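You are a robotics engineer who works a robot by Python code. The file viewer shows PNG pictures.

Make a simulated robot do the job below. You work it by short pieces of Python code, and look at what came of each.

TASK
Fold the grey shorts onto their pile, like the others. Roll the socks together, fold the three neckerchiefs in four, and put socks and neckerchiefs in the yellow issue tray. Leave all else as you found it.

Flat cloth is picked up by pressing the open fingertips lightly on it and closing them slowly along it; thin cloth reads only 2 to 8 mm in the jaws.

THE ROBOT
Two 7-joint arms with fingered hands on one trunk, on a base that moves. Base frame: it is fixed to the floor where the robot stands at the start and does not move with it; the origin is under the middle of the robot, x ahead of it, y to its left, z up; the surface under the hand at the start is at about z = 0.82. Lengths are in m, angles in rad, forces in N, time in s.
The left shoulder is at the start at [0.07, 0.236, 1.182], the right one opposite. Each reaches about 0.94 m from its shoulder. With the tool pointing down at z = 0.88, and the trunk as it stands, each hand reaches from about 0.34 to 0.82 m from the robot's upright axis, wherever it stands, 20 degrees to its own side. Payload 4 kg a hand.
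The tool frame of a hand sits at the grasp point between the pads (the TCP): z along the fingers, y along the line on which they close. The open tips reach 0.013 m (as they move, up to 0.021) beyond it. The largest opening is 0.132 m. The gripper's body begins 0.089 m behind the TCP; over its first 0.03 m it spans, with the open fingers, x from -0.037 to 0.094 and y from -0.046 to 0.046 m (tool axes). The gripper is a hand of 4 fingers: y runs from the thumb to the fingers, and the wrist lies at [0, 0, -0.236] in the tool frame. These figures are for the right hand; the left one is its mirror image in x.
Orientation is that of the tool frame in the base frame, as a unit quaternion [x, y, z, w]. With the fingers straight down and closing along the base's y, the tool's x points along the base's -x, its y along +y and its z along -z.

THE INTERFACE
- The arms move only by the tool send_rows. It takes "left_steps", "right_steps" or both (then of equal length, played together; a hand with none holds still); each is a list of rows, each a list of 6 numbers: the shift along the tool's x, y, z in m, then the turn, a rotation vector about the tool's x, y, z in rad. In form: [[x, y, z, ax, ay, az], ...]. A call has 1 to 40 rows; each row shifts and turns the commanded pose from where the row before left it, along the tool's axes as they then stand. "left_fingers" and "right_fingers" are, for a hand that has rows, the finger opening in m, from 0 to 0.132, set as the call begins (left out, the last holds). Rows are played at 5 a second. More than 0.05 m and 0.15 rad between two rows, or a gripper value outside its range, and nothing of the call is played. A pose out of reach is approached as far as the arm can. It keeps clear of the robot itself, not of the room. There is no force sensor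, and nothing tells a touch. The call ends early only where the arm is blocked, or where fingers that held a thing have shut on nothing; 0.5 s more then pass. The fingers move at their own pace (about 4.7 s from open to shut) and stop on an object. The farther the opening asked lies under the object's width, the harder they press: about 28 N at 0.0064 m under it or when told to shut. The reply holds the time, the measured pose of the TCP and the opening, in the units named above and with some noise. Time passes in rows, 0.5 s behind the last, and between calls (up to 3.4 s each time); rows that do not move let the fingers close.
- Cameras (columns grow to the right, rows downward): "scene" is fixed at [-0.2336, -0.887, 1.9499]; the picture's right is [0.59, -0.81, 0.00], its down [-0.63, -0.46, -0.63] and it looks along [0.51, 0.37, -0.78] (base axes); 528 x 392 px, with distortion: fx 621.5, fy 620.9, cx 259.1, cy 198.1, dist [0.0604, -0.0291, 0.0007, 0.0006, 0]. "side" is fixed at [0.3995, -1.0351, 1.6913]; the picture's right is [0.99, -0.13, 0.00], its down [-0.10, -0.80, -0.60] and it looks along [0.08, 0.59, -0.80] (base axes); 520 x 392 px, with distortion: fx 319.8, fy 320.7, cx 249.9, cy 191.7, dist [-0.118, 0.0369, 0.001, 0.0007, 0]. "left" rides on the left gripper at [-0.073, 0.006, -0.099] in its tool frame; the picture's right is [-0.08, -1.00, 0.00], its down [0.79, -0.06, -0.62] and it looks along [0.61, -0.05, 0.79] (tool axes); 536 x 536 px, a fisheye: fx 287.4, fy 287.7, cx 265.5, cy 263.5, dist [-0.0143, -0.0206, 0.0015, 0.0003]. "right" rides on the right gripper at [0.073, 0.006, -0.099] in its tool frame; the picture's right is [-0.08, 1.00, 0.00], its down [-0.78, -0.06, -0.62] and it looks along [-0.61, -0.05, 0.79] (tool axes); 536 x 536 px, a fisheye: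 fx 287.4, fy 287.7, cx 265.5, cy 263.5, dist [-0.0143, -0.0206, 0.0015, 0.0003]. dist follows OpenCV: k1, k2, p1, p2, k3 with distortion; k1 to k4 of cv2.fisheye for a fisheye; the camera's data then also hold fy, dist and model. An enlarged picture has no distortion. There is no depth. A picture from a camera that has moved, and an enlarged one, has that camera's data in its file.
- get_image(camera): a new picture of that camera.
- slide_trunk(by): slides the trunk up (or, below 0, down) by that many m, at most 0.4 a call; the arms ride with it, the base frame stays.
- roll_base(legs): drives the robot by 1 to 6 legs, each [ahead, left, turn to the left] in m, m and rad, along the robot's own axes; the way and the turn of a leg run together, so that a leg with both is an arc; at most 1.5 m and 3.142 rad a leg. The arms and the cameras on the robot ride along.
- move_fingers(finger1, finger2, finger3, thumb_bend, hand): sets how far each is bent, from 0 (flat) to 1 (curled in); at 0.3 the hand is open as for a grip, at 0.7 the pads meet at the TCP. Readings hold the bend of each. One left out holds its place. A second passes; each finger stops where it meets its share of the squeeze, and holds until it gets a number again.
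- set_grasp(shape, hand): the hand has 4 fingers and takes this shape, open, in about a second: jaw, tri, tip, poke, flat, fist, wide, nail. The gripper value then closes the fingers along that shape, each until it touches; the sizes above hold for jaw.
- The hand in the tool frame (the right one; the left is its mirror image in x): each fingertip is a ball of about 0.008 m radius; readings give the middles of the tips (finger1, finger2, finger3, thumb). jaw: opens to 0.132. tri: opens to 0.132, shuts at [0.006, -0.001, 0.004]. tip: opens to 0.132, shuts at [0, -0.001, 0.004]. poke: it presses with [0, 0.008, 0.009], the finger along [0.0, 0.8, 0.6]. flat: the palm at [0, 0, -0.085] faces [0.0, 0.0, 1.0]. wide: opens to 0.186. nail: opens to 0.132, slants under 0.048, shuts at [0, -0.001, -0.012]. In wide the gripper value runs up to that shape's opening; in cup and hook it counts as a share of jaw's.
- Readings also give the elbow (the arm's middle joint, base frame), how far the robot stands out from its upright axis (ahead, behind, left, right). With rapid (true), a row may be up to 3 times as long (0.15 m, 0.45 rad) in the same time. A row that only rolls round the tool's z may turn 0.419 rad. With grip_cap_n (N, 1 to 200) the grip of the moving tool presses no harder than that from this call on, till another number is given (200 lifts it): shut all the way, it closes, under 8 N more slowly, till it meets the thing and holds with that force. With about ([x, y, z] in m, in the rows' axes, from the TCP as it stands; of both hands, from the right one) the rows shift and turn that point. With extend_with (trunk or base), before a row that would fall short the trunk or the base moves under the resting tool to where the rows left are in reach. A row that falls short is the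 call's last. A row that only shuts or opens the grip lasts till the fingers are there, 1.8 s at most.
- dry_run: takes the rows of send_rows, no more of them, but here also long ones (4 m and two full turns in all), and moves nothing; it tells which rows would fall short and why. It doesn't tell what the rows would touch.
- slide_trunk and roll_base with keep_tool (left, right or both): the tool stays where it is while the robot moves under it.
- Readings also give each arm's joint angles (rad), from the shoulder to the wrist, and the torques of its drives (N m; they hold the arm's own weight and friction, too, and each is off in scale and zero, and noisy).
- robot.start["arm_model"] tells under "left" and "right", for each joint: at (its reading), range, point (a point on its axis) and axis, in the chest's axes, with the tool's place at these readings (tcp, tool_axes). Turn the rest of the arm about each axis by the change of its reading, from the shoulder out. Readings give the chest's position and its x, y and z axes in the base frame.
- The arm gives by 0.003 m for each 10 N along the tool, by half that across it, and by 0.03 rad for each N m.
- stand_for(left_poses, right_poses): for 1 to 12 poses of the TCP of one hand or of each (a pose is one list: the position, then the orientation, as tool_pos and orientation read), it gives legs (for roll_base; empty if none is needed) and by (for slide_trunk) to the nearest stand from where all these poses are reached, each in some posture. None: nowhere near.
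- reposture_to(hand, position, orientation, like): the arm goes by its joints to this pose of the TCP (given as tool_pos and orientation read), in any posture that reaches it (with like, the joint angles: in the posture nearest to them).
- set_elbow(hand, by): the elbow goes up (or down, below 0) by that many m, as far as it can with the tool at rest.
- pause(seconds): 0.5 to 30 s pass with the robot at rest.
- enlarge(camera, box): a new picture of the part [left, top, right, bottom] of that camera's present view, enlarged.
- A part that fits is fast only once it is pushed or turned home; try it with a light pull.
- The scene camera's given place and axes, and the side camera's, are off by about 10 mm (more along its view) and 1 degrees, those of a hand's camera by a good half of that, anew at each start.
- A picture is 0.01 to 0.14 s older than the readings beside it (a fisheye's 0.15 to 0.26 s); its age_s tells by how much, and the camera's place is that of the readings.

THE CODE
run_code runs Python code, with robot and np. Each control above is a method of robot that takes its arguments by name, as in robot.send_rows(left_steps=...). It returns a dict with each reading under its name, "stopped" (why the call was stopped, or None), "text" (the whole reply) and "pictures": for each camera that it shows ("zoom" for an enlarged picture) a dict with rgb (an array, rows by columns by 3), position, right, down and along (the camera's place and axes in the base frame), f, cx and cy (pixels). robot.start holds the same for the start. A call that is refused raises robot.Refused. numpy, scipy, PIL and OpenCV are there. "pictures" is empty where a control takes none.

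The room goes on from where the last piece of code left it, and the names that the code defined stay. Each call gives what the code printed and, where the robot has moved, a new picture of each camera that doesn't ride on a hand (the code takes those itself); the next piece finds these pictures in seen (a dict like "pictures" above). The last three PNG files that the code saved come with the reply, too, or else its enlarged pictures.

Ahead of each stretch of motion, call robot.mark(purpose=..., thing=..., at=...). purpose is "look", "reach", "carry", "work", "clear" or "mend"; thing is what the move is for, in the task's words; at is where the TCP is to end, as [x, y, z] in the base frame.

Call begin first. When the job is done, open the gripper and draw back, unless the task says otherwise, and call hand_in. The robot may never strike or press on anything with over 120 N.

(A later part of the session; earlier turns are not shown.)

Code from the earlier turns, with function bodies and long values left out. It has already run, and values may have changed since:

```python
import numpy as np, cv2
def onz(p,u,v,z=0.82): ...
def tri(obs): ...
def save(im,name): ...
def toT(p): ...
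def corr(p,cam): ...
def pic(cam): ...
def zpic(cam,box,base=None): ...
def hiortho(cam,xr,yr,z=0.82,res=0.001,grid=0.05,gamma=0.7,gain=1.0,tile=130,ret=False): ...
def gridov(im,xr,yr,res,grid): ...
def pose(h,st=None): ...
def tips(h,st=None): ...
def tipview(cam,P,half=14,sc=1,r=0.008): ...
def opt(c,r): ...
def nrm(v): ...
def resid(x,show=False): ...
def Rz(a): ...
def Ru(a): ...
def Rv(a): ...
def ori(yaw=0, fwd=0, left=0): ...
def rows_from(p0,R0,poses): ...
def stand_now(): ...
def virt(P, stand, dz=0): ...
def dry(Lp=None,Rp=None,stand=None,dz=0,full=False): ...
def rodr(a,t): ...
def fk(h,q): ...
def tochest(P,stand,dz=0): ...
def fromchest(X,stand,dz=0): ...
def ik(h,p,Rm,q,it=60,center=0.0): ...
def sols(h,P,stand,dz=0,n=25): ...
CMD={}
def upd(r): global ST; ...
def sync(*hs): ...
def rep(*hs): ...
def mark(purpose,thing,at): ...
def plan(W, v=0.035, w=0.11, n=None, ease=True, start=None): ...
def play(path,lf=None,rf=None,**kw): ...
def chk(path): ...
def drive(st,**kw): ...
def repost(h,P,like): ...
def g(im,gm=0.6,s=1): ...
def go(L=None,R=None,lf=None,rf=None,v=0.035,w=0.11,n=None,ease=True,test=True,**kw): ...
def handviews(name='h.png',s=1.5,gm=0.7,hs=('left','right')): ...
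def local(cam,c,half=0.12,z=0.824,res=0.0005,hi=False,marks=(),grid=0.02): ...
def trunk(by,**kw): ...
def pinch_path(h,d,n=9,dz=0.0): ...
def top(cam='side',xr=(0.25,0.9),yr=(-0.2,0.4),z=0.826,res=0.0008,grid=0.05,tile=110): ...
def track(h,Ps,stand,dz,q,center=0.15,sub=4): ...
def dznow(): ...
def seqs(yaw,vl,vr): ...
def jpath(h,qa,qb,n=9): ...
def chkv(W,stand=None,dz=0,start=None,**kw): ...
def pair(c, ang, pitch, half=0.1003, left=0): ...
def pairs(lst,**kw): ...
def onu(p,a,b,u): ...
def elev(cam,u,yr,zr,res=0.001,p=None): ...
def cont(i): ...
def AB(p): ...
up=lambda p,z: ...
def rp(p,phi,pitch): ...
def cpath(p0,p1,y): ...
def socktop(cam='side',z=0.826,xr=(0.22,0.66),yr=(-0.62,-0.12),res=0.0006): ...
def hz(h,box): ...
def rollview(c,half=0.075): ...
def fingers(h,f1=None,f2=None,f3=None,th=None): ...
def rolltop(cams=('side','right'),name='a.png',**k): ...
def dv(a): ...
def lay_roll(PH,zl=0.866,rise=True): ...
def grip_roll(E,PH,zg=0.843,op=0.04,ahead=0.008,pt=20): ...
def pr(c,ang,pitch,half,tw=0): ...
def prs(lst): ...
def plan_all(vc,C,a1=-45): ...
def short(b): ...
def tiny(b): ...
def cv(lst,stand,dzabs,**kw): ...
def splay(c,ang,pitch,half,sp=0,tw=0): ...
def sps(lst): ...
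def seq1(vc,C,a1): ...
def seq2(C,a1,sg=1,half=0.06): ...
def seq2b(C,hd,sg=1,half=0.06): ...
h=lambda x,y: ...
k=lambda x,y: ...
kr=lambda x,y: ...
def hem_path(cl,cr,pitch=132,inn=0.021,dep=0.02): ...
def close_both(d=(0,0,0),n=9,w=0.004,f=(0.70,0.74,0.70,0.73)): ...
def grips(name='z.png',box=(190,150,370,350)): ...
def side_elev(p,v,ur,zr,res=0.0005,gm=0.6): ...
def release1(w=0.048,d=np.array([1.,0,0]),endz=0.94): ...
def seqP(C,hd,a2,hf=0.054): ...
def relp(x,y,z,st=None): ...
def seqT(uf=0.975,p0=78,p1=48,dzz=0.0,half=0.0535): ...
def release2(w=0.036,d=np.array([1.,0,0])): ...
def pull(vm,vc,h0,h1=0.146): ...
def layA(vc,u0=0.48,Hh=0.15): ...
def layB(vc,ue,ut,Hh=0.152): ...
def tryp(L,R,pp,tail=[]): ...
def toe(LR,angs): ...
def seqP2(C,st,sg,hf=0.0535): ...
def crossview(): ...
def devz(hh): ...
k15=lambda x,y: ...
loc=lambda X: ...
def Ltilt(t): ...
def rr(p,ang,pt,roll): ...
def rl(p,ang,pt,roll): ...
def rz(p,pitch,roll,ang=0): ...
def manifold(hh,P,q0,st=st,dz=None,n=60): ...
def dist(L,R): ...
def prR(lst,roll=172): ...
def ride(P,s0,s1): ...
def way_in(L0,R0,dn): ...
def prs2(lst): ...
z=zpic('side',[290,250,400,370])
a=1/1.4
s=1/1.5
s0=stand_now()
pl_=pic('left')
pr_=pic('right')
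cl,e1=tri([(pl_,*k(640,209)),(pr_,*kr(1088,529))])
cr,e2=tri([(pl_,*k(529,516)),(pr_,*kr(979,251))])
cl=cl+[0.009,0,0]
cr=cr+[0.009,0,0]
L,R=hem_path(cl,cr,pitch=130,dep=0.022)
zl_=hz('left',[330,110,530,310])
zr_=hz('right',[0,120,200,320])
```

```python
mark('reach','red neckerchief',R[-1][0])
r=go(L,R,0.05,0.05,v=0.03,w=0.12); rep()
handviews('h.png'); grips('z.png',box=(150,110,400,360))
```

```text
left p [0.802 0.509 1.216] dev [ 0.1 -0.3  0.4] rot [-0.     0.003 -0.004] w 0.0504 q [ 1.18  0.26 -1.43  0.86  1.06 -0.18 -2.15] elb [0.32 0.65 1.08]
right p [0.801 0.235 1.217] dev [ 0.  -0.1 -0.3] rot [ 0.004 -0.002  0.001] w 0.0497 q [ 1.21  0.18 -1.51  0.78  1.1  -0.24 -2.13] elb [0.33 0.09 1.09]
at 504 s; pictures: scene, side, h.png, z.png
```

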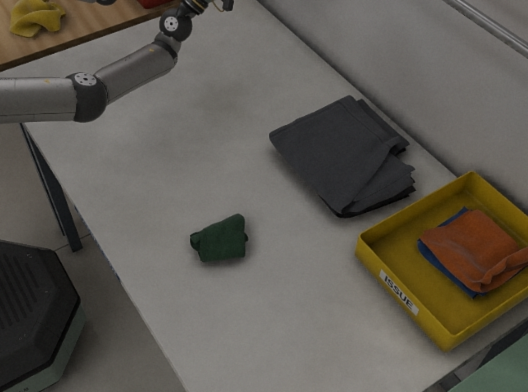

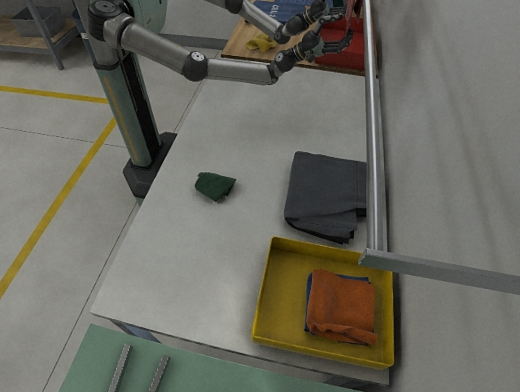

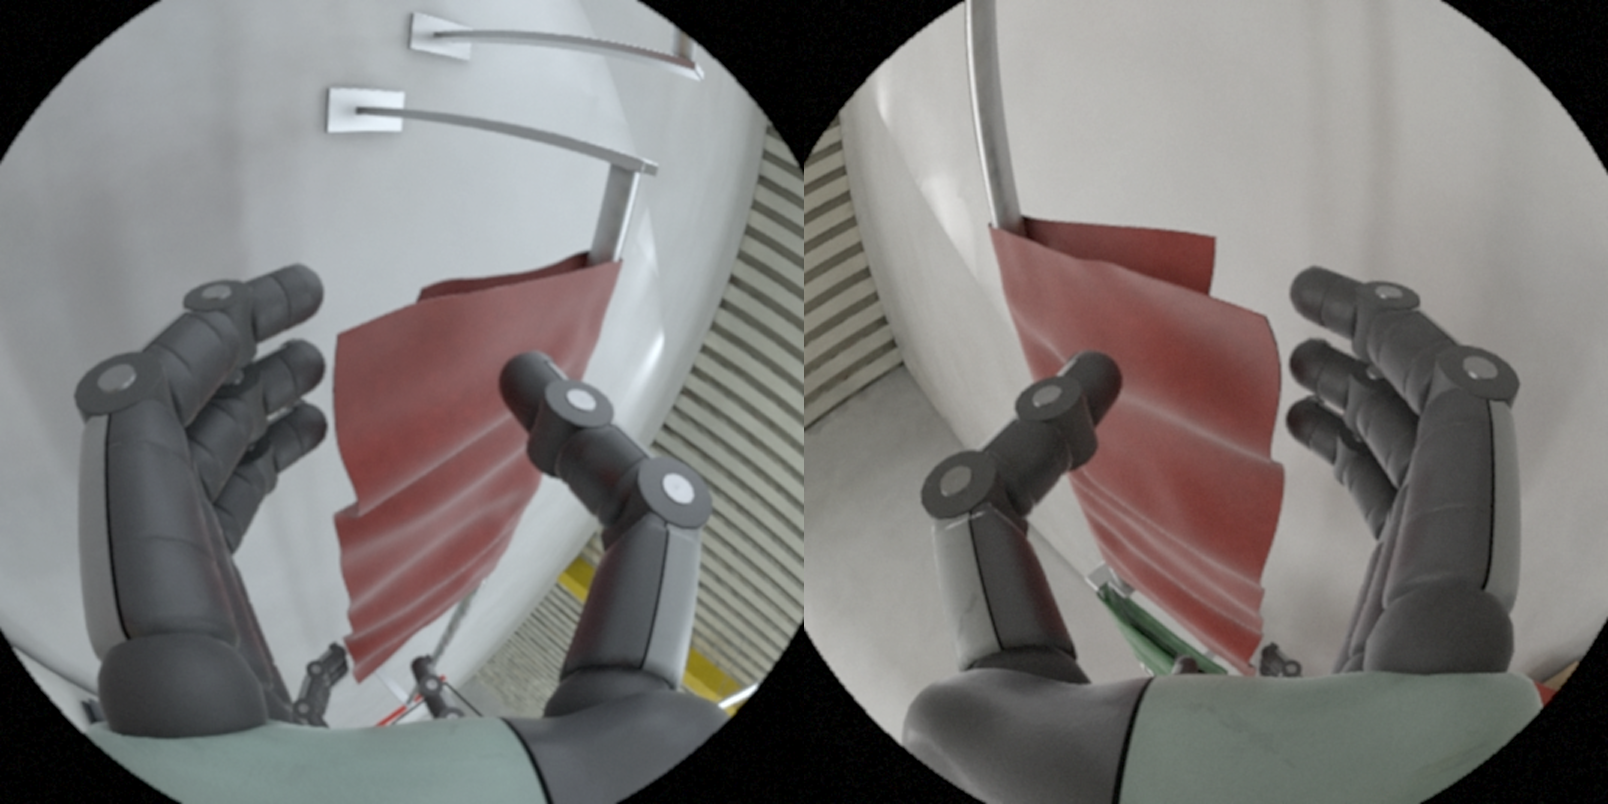

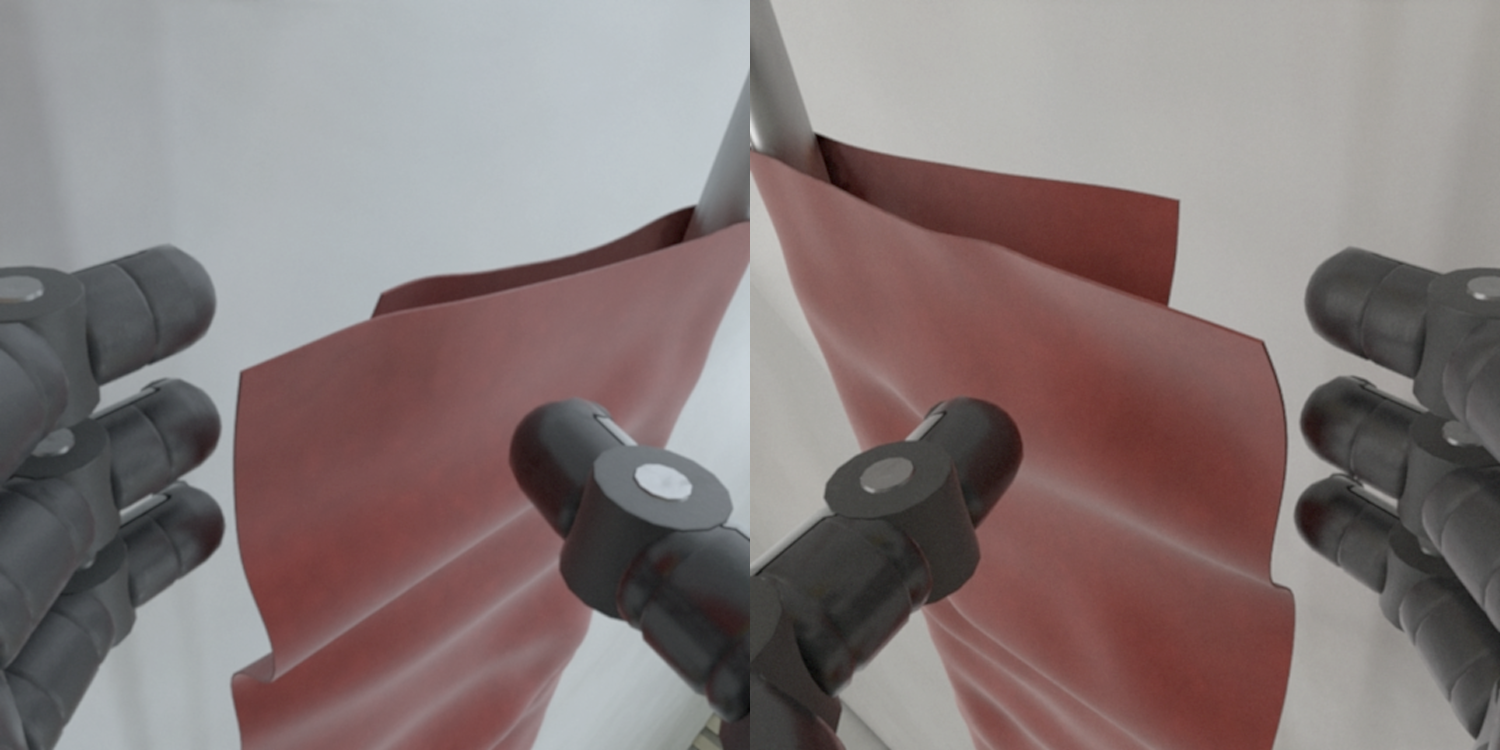

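```python
pl2=pic('left'); pr2=pic('right')
cl2,e1=tri([(pl_,*k(640,209)),(pl2,*k(338,335))]); cr2,e2=tri([(pr_,*kr(979,251)),(pr2,*kr(1266,317))])
print(cl2.round(4),e1,cr2.round(4),e2)
for hh,c in (('left',cl2),('right',cr2)):
    p,Rm=pose(hh); print(hh,'corner in tool',(Rm.T@(c-p)).round(4),'table',(c-p).round(4)); print(tips(hh).round(3))
print(tri([(pl2,*k(338,335)),(pr2,*kr(1258,668))]), tri([(pl2,*k(357,682)),(pr2,*kr(1266,317))]))
```

```text
[0.807 0.528 1.198] [0.0008433276642014178, 0.0008433276642011178] [0.812 0.219 1.203] [8.818968911262687e-05, 8.818968911283691e-05]
left corner in tool [-0.019  0.018 -0.008] table [ 0.005  0.019 -0.019]
[[0.826 0.532 1.193]
 [0.826 0.509 1.194]
 [0.827 0.486 1.194]
 [0.782 0.509 1.243]]
right corner in tool [0.016 0.018 0.   ] table [ 0.012 -0.016 -0.014]
[[0.826 0.212 1.196]
 [0.826 0.235 1.195]
 [0.825 0.258 1.195]
 [0.782 0.235 1.246]]
(array([0.81 , 0.526, 1.198]), [0.00021450547095400494, 0.00021450547095362783]) (array([0.802, 0.213, 1.198]), [0.0015563438030568447, 0.0015563438030569297])
at 504 s; pictures: none, as the robot has not moved
```

```python
r=play({'left':pinch_path('left',[0.002,0,0.004],n=7),'right':pinch_path('right',[0.002,0,0.005],n=7)},0.004,0.004)
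for hh in('left','right'): fingers(hh,0.70,0.74,0.70,0.73)
rep(); grips('z.png')
```

```text
left p [0.803 0.508 1.221] dev [-0.  -1.4  1.2] rot [-0.     0.003 -0.004] w 0.0131 q [ 1.19  0.26 -1.42  0.86  1.05 -0.18 -2.15] elb [0.32 0.65 1.08]
right p [0.803 0.235 1.222] dev [ 0.3 -0.3 -0. ] rot [ 0.004 -0.002  0.001] w 0.0135 q [ 1.22  0.17 -1.5   0.77  1.09 -0.24 -2.13] elb [0.33 0.09 1.09]
at 512 s; pictures: scene, side, z.png
```

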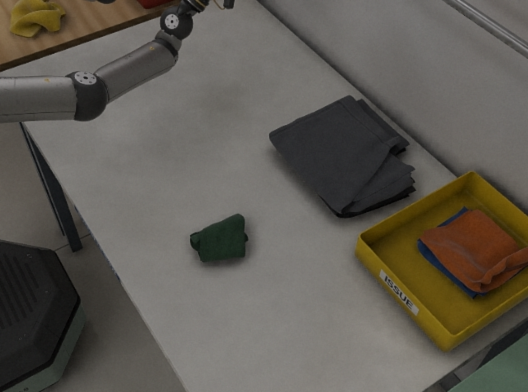

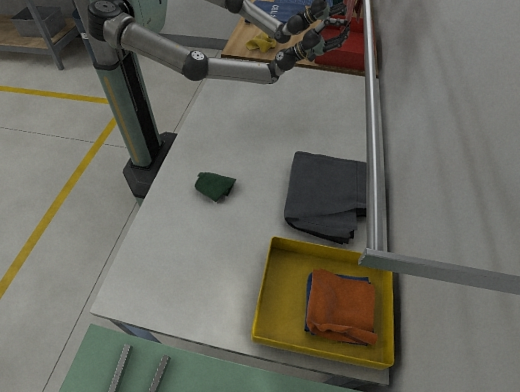

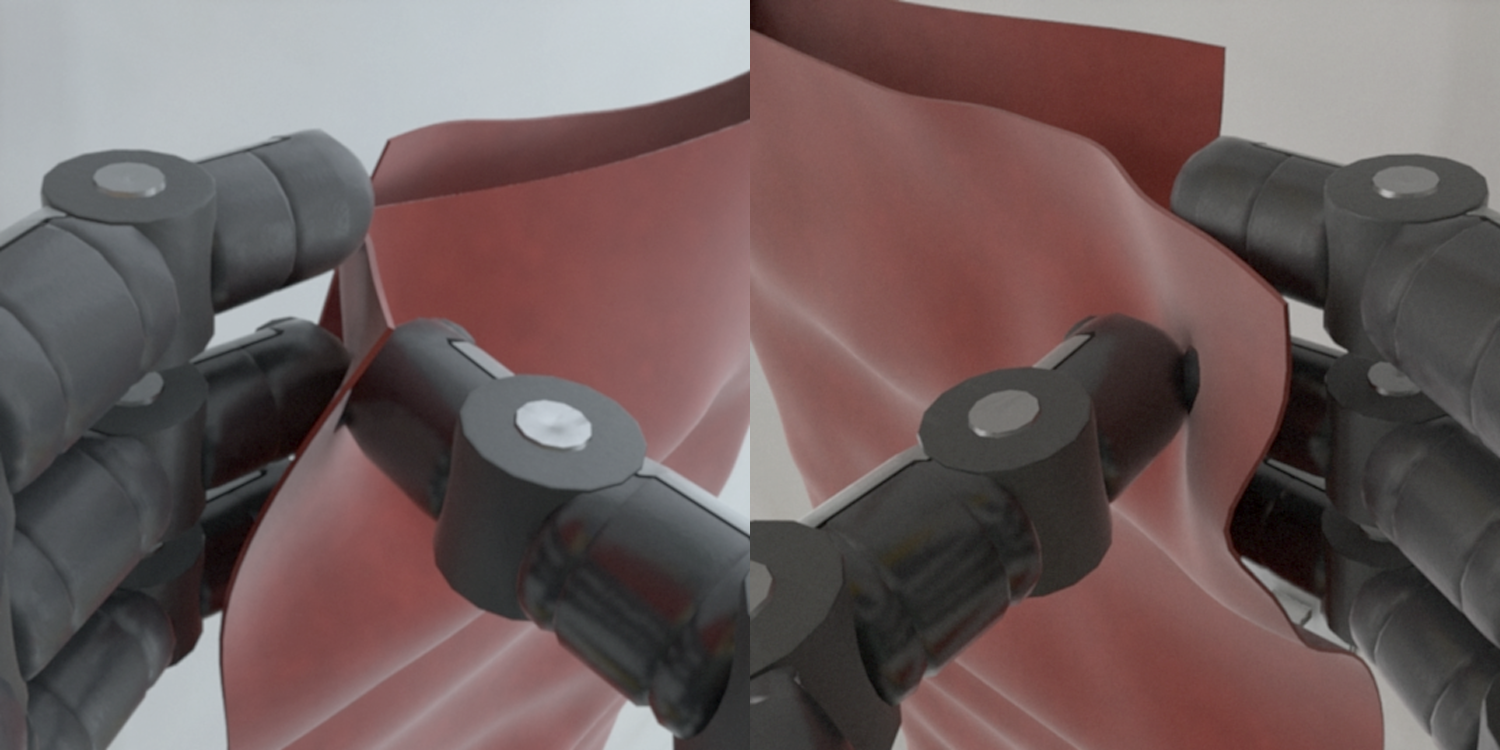

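```python
vm=0.372; vc=0.352
mark('carry','red neckerchief',[0.52,vc-0.148,1.225])
L,R=toe(prs([((0.73,vm,1.25),0,88,0.138),((0.61,(vm+vc)/2,1.25),0,54,0.143),((0.52,vc,1.225),0,38,0.148)]),(6,9,4))
r=go(L,R,v=0.028); rep()
handviews('h.png')
z=zpic('side',[170,0,400,170]); save(g(z['rgb'],0.7,1.5),'s.png')
```

```text
left p [0.519 0.499 1.226] dev [-0.9 -0.5  0.5] rot [ 0.004 -0.002  0.   ] w 0.0131 q [ 2.35  0.63 -1.68  1.91 -1.47  0.08 -0.35] elb [0.22 0.77 1.42]
right p [0.52  0.202 1.225] dev [ 0.1 -1.9  0.3] rot [ 0.003  0.002 -0.001] w 0.0137 q [ 2.34  0.65 -1.67  1.9  -1.46  0.08 -0.37] elb [ 0.21 -0.07  1.41]
at 518 s; pictures: scene, side, h.png, s.png
```

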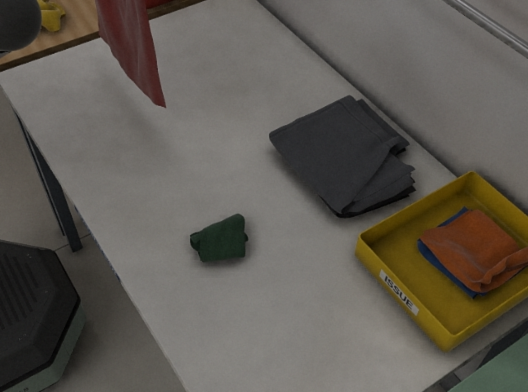

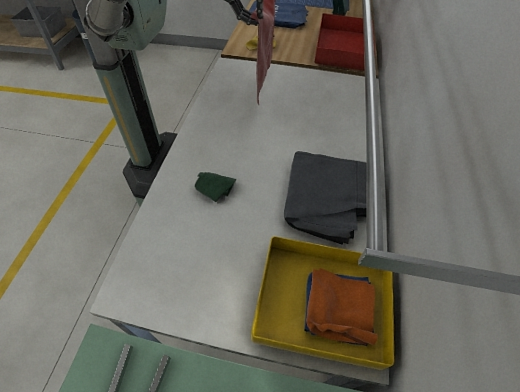

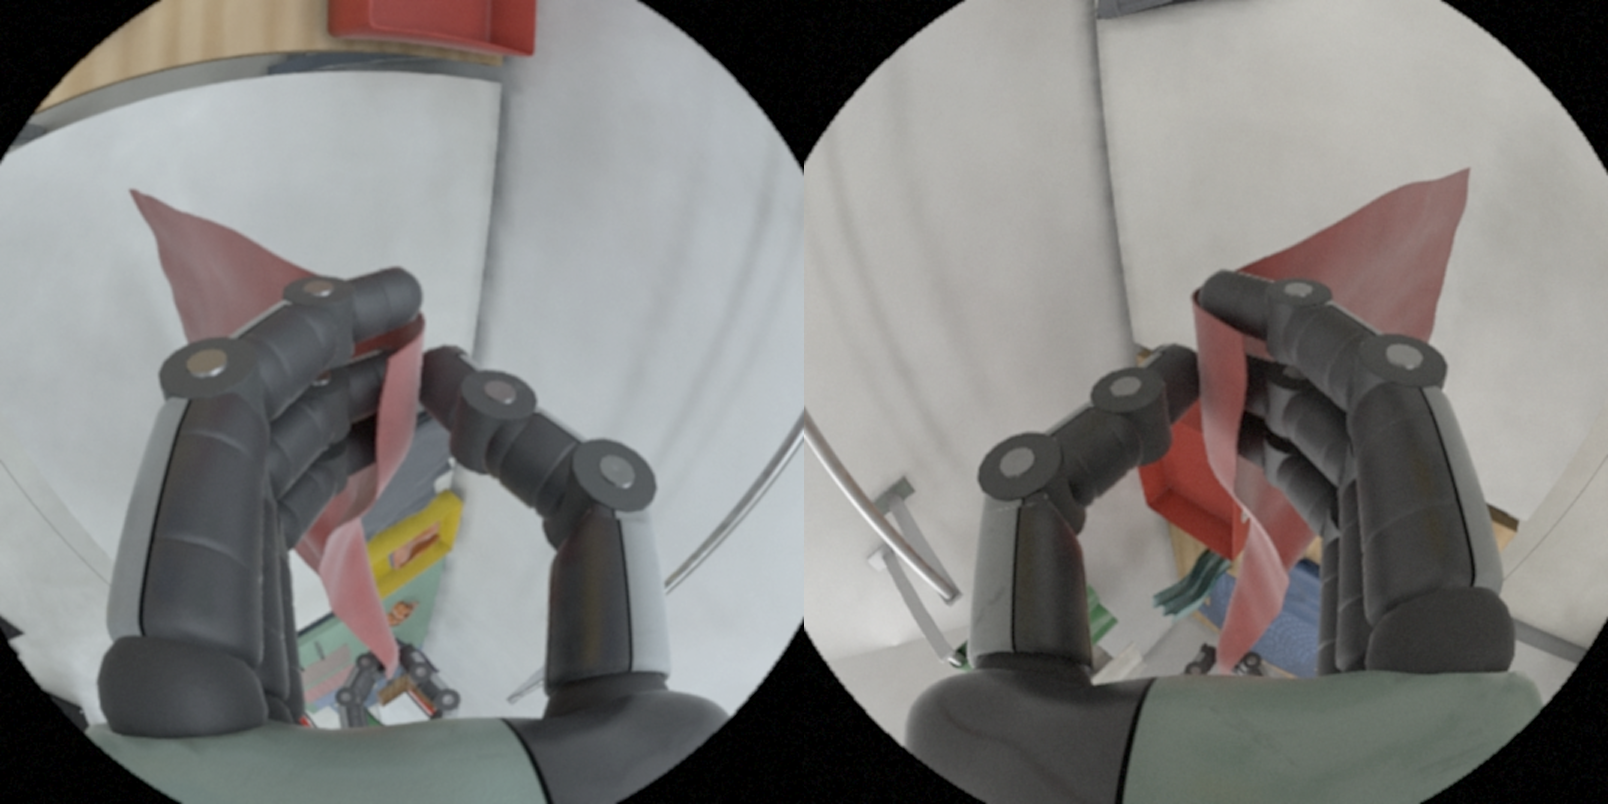

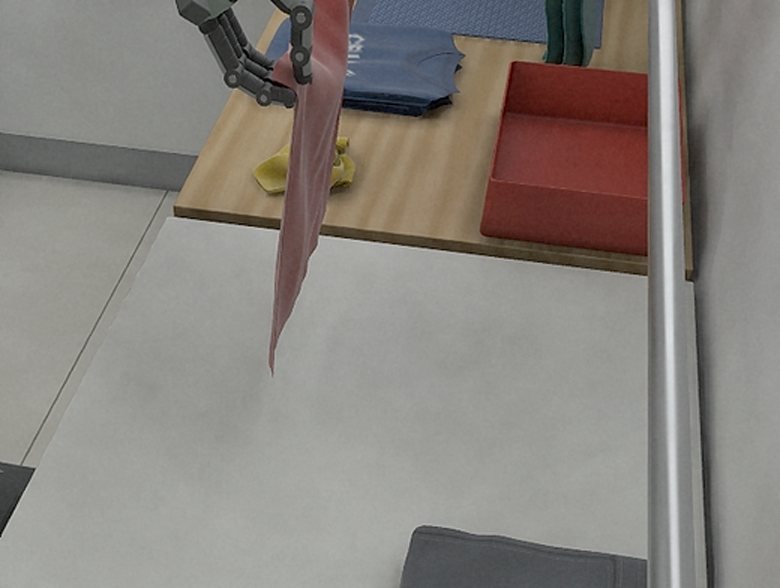

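```python
mark('work','red neckerchief',[0.52,vc-0.153,0.852])
u0=0.485
L,R=prs(layA(vc,u0,0.153))
r=go(L,R,v=0.022); rep()
im=hiortho('side',(0.38,0.80),(0.08,0.62),z=0.823,res=0.0008); save(im,'a.png')
handviews('h.png')
```

```text
left p [0.68  0.505 0.983] dev [-0.1 -0.3  1.1] rot [ 0.004  0.001 -0.004] w 0.0131 q [ 1.95  0.44 -2.08  1.52 -0.93 -0.23 -0.51] elb [0.31 0.71 1.31]
right p [0.681 0.198 0.983] dev [ 0.8 -1.   0.8] rot [ 0.001 -0.002 -0.002] w 0.0137 q [ 1.94  0.46 -2.06  1.51 -0.93 -0.24 -0.52] elb [ 0.31 -0.01  1.31]
at 524 s; pictures: scene, side, a.png, h.png
```

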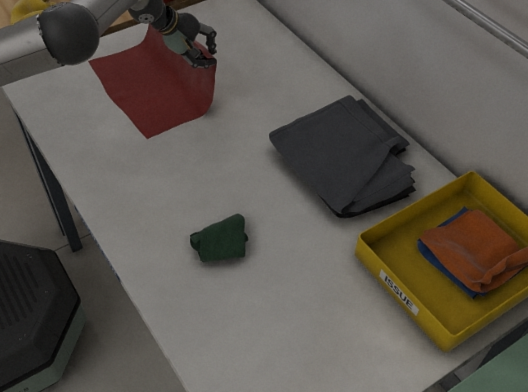

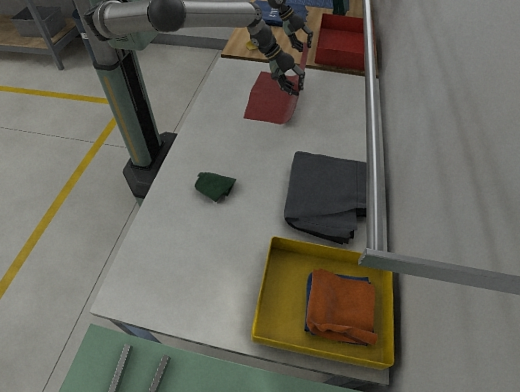

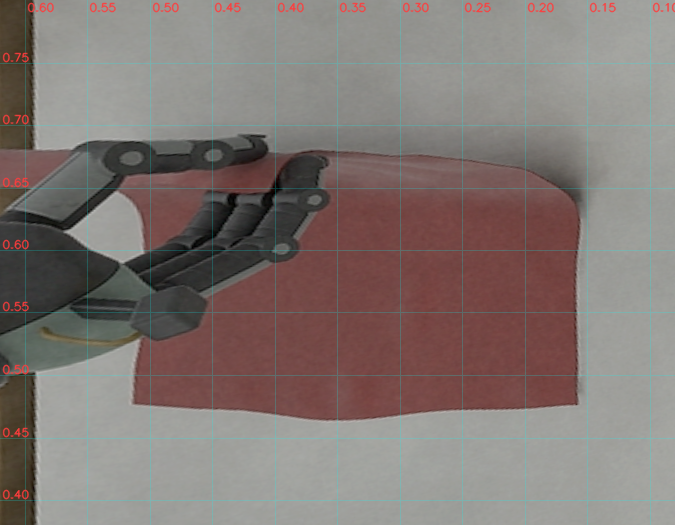

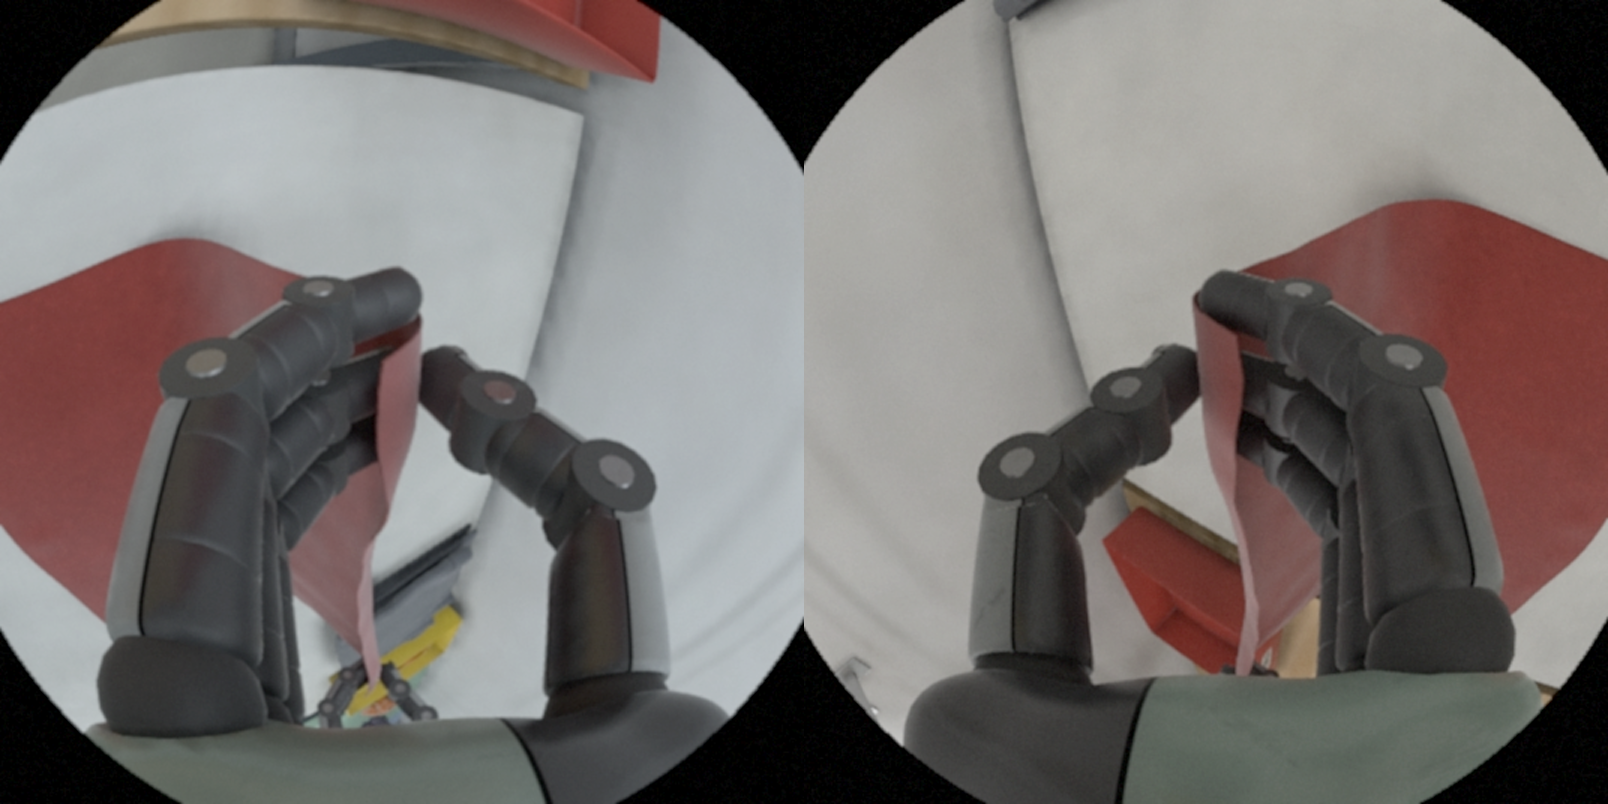

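```python
pl2=pic('left'); pr2=pic('right')
for a in ((5,302),(60,282),(110,260)): print('L',onz(pl2,*k(*a),0.823).round(3))
for a in ((1603,258),(1560,238),(1510,215)): print('R',onz(pr2,*kr(*a),0.823).round(3))
a=hiortho('left',(0.42,0.75),(0.10,0.62),z=0.823,res=0.0008); b=hiortho('right',(0.42,0.75),(0.10,0.62),z=0.823,res=0.0008)
save(np.hstack([a,b]),'b.png'); grips('z.png')
```

```text
L [0.547 0.511 0.823]
L [0.582 0.509 0.823]
L [0.612 0.511 0.823]
R [0.549 0.17  0.823]
R [0.577 0.169 0.823]
R [0.607 0.166 0.823]
at 524 s; pictures: b.png, z.png
```

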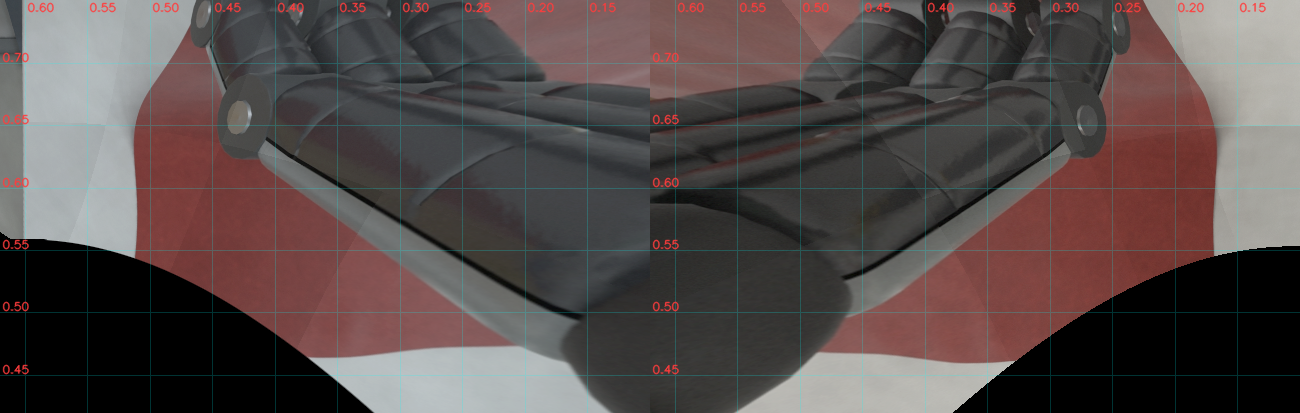

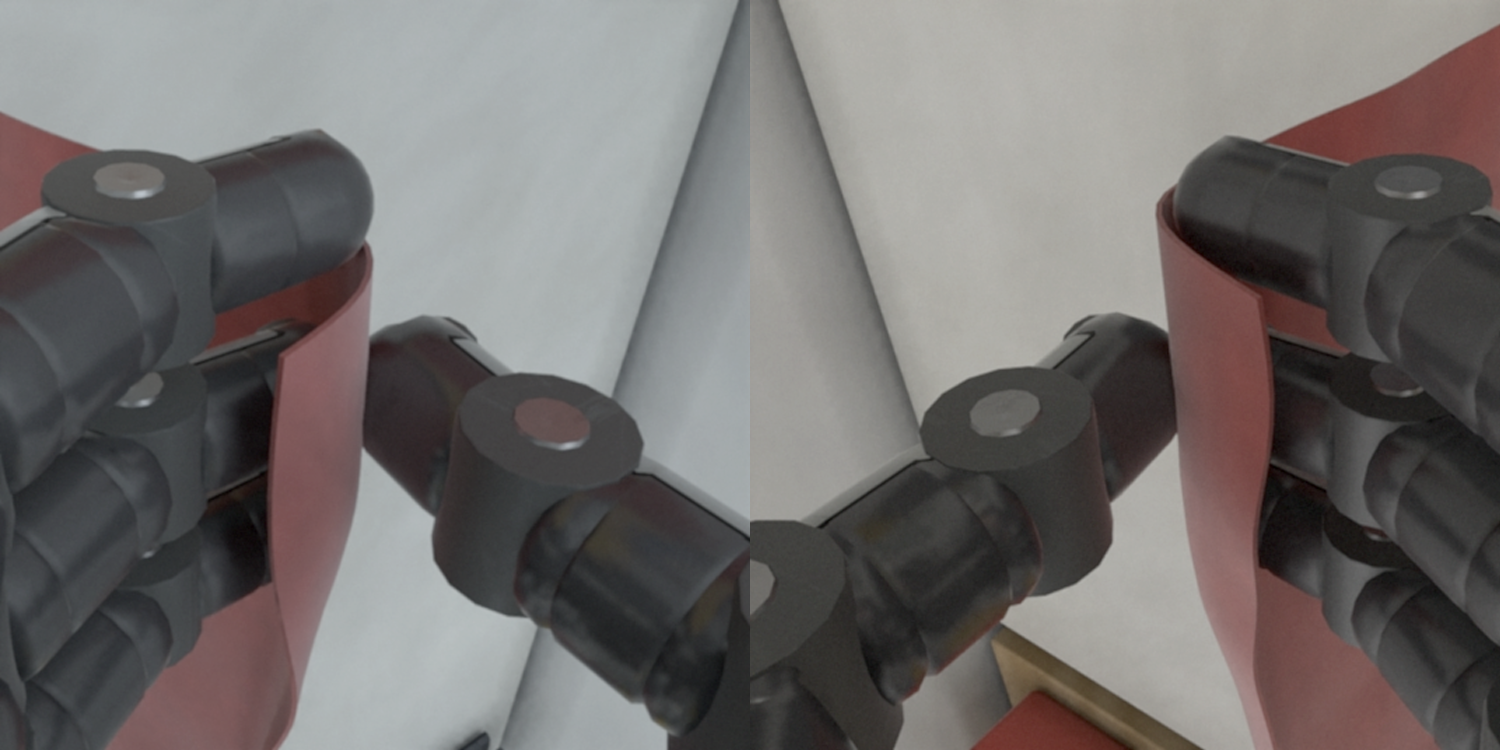

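```python
ue=0.474+0.005; vc2=0.343
LB=layB(vc2,ue,u0+0.195,0.154)
L,R=prs(LB)
r=go(L,R,v=0.02); rep()
im=hiortho('side',(0.38,0.80),(0.08,0.62),z=0.825,res=0.0008); save(im,'a.png')
handviews('h.png')
```

```text
left p [0.509 0.495 0.853] dev [ 0.3 -1.7  0.6] rot [-0.     0.001 -0.002] w 0.0131 q [ 1.79  0.52 -2.2   2.07 -0.94 -0.76 -0.14] elb [0.31 0.74 1.26]
right p [0.51  0.188 0.852] dev [ 0.8 -0.9  0. ] rot [ 0.001 -0.002  0.002] w 0.0137 q [ 1.75  0.63 -2.15  2.08 -0.91 -0.78 -0.27] elb [ 0.29 -0.07  1.24]
at 527 s; pictures: scene, side, a.png, h.png
```

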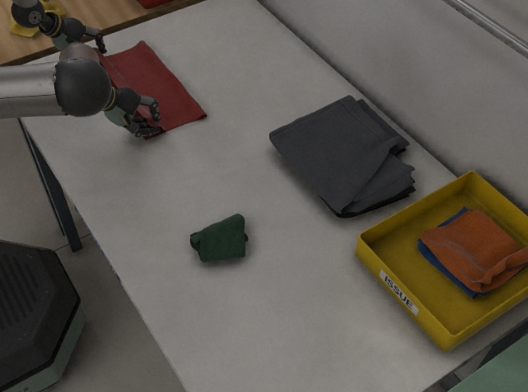

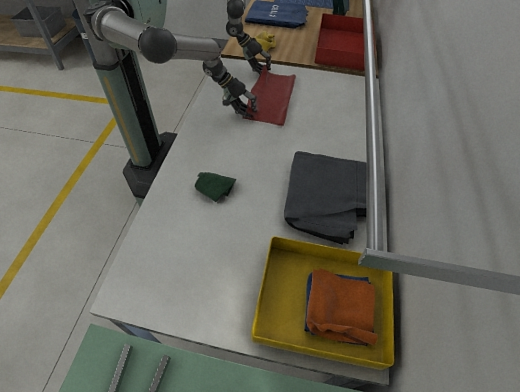

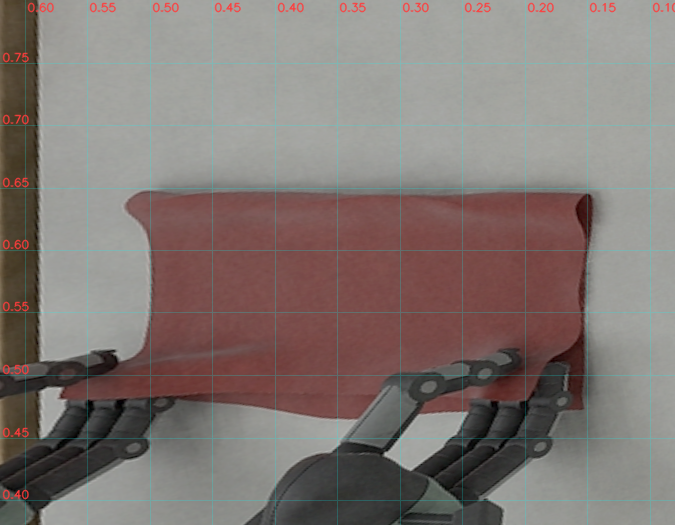

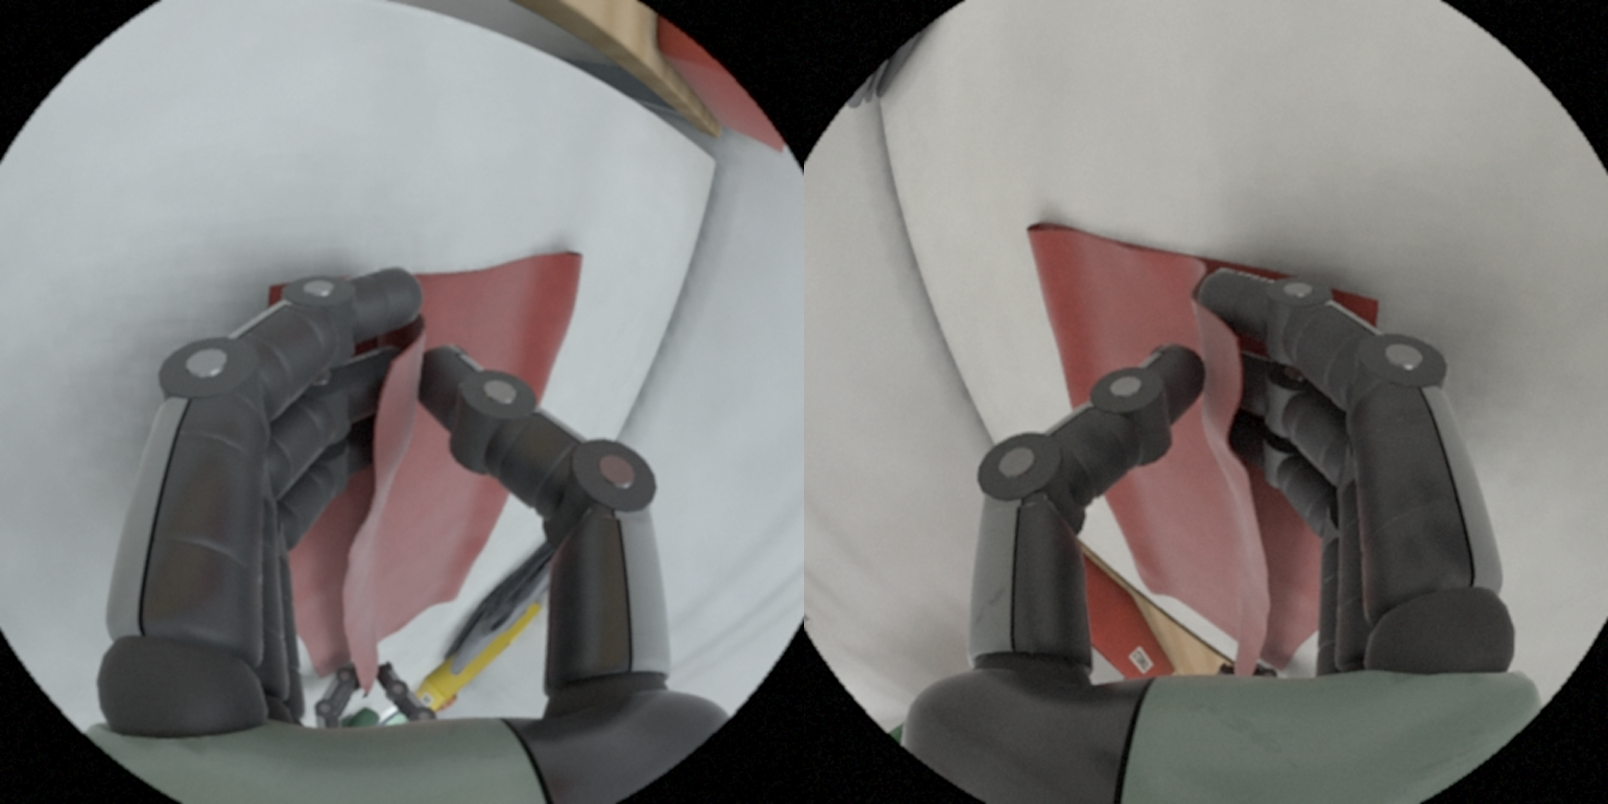

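```python
mark('clear','red neckerchief',CMD['right'][0]+[-0.045,0,0.082])
r=release1(); rep()
im=hiortho('side',(0.38,0.80),(0.08,0.62),z=0.825,res=0.0008); save(im,'a.png')
a=hiortho('left',(0.42,0.75),(0.10,0.62),z=0.825,res=0.0008); b=hiortho('right',(0.42,0.75),(0.10,0.62),z=0.825,res=0.0008)
save(np.hstack([a,b]),'b.png')
```

```text
left p [0.464 0.496 0.935] dev [ 0.2 -1.   0.8] rot [ 0.002  0.001 -0.002] w 0.0473 q [ 1.98  0.54 -2.1   2.3  -1.2  -0.63  0.14] elb [0.29 0.74 1.32]
right p [0.464 0.188 0.934] dev [ 0.3 -0.7 -0.1] rot [ 0.001 -0.004 -0.   ] w 0.0479 q [ 1.94  0.65 -2.06  2.32 -1.21 -0.66  0.04] elb [ 0.28 -0.07  1.3 ]
at 531 s; pictures: scene, side, a.png, b.png
```

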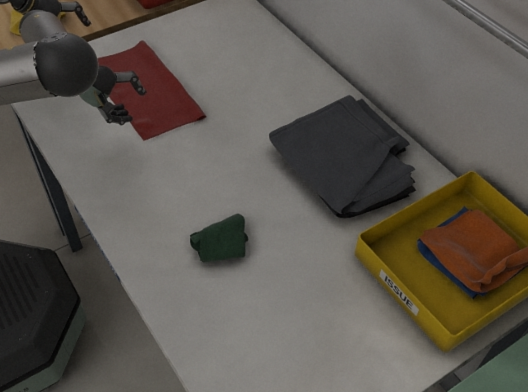

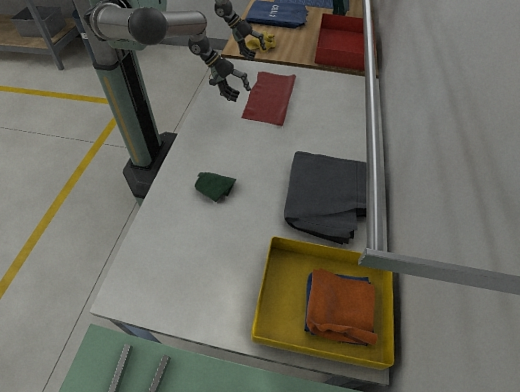

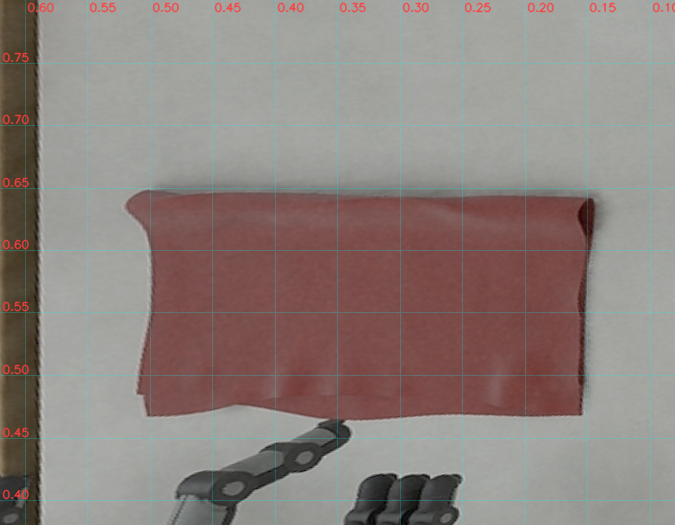

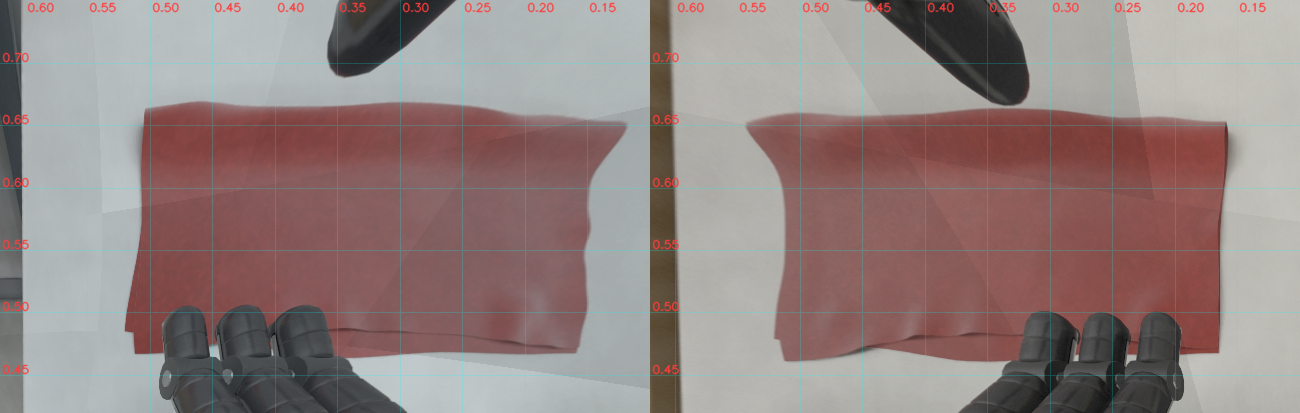

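```python
C=np.array([0.569,0.338,0.82]); hd=34; HF=0.058
st=tuple(np.r_[(C-Rz(hd)@[0.555,-0.122,0])[:2],hd]); print(st)
dn,lift=seqP2(C,st,+1,hf=HF); dn[-1]=(up(C,0.856),90,0,HF)
res=cv(dn+lift,st,dznow()); print(res); assert res==['OK']
mark('reach','red neckerchief',C+[HF,0,0.014])
drive(st)
L,R=prs(dn); R[-1]=(R[-1][0]+[0,0.005,0],R[-1][1])
r=go(L,R,0.072,0.072,v=0.04,w=0.14); rep()
handviews('h.png')
a=hiortho('left',(0.42,0.72),(0.12,0.56),z=0.824,res=0.0008); b=hiortho('right',(0.42,0.72),(0.12,0.56),z=0.824,res=0.0008)
save(np.hstack([a,b]),'b.png')
print(tips('left').round(4)); print(tips('right').round(4))
```

```text
(np.float64(0.0406626130085207), np.float64(0.12879052242545055), np.float64(34.0))
['OK']
stand [ 0.037  0.129 34.123]
left p [0.511 0.339 0.856] dev [0.1 0.7 0.2] rot [ 0.004 -0.001 -0.001] w 0.0715 q [ 1.76 -0.12 -1.96  1.39 -1.2   0.26  0.92] elb [0.29 0.5  1.26]
right p [0.627 0.343 0.856] dev [ 0.1  0.  -0.5] rot [ 0.001 -0.004 -0.003] w 0.0715 q [ 1.83  0.34 -2.16  1.42 -1.11  0.31 -1.46] elb [0.56 0.08 1.28]
[[0.488 0.296 0.851]
 [0.511 0.295 0.851]
 [0.534 0.294 0.851]
 [0.511 0.383 0.852]]
[[0.649 0.299 0.85 ]
 [0.628 0.3   0.851]
 [0.604 0.3   0.851]
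 [0.628 0.39  0.851]]
at 537 s; pictures: scene, side, h.png, b.png
```

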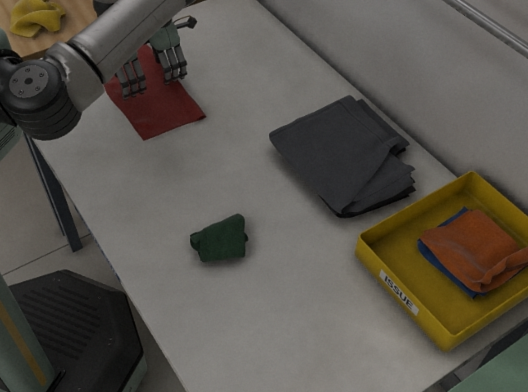

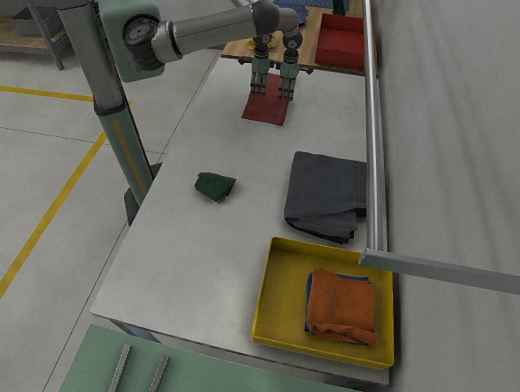

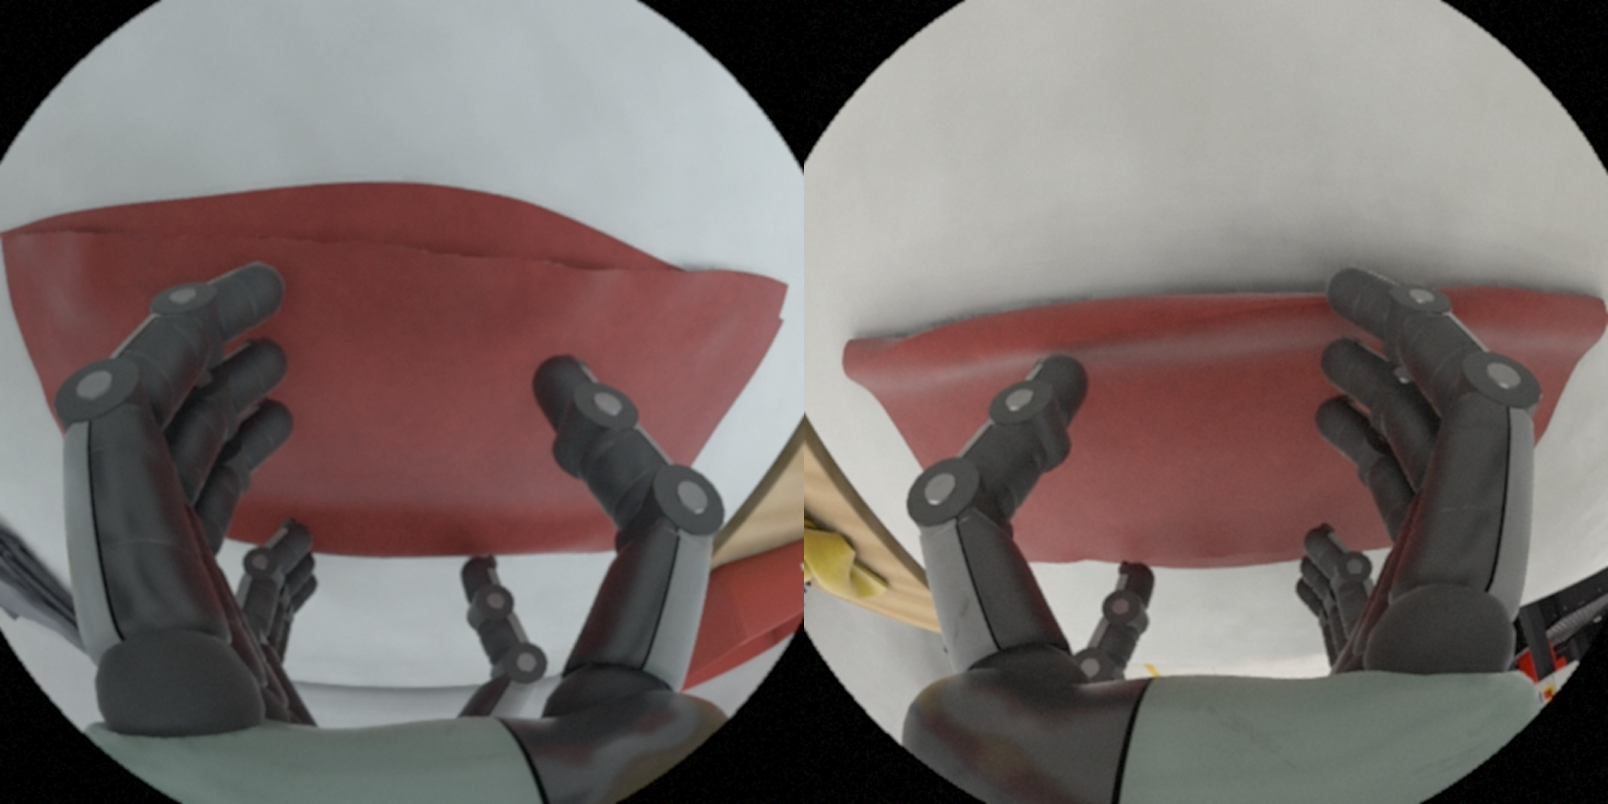

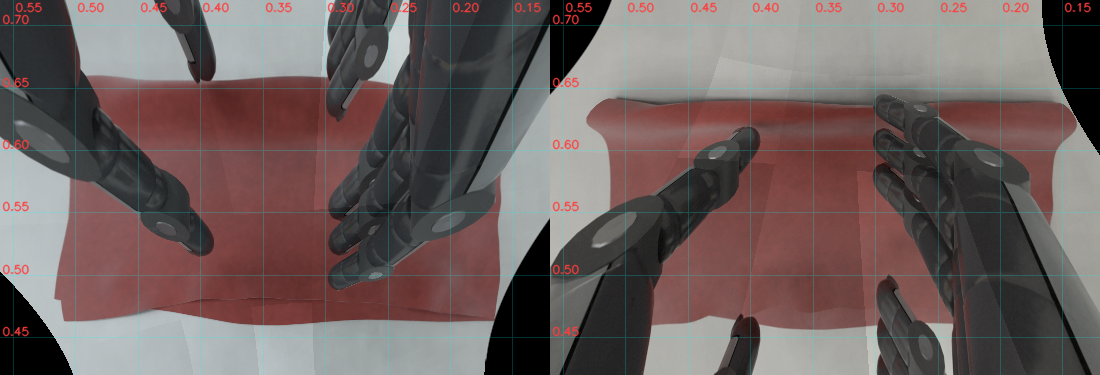

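```python
pl,Rl=CMD['left']; pr_,Rr=CMD['right']
dl=[-0.003,-0.002,0]; dr=[-0.003,-0.003,0]
r=go([(up(pl+dl,0.843),Rl),(up(pl+dl,0.832),Rl)],[(up(pr_+dr,0.845),Rr),(up(pr_+dr,0.834),Rr)],n=4); rep()
handviews('h.png')
```

```text
left p [0.508 0.336 0.834] dev [-0.   0.1  2.1] rot [-0.004 -0.001 -0.001] w 0.0715 q [ 1.72 -0.12 -1.98  1.38 -1.17  0.22  0.92] elb [0.29 0.5  1.25]
right p [0.624 0.341 0.836] dev [0.1 0.8 2.4] rot [-0.001 -0.004 -0.003] w 0.0715 q [ 1.8   0.34 -2.17  1.42 -1.09  0.28 -1.46] elb [0.56 0.08 1.27]
at 538 s; pictures: scene, side, h.png
```

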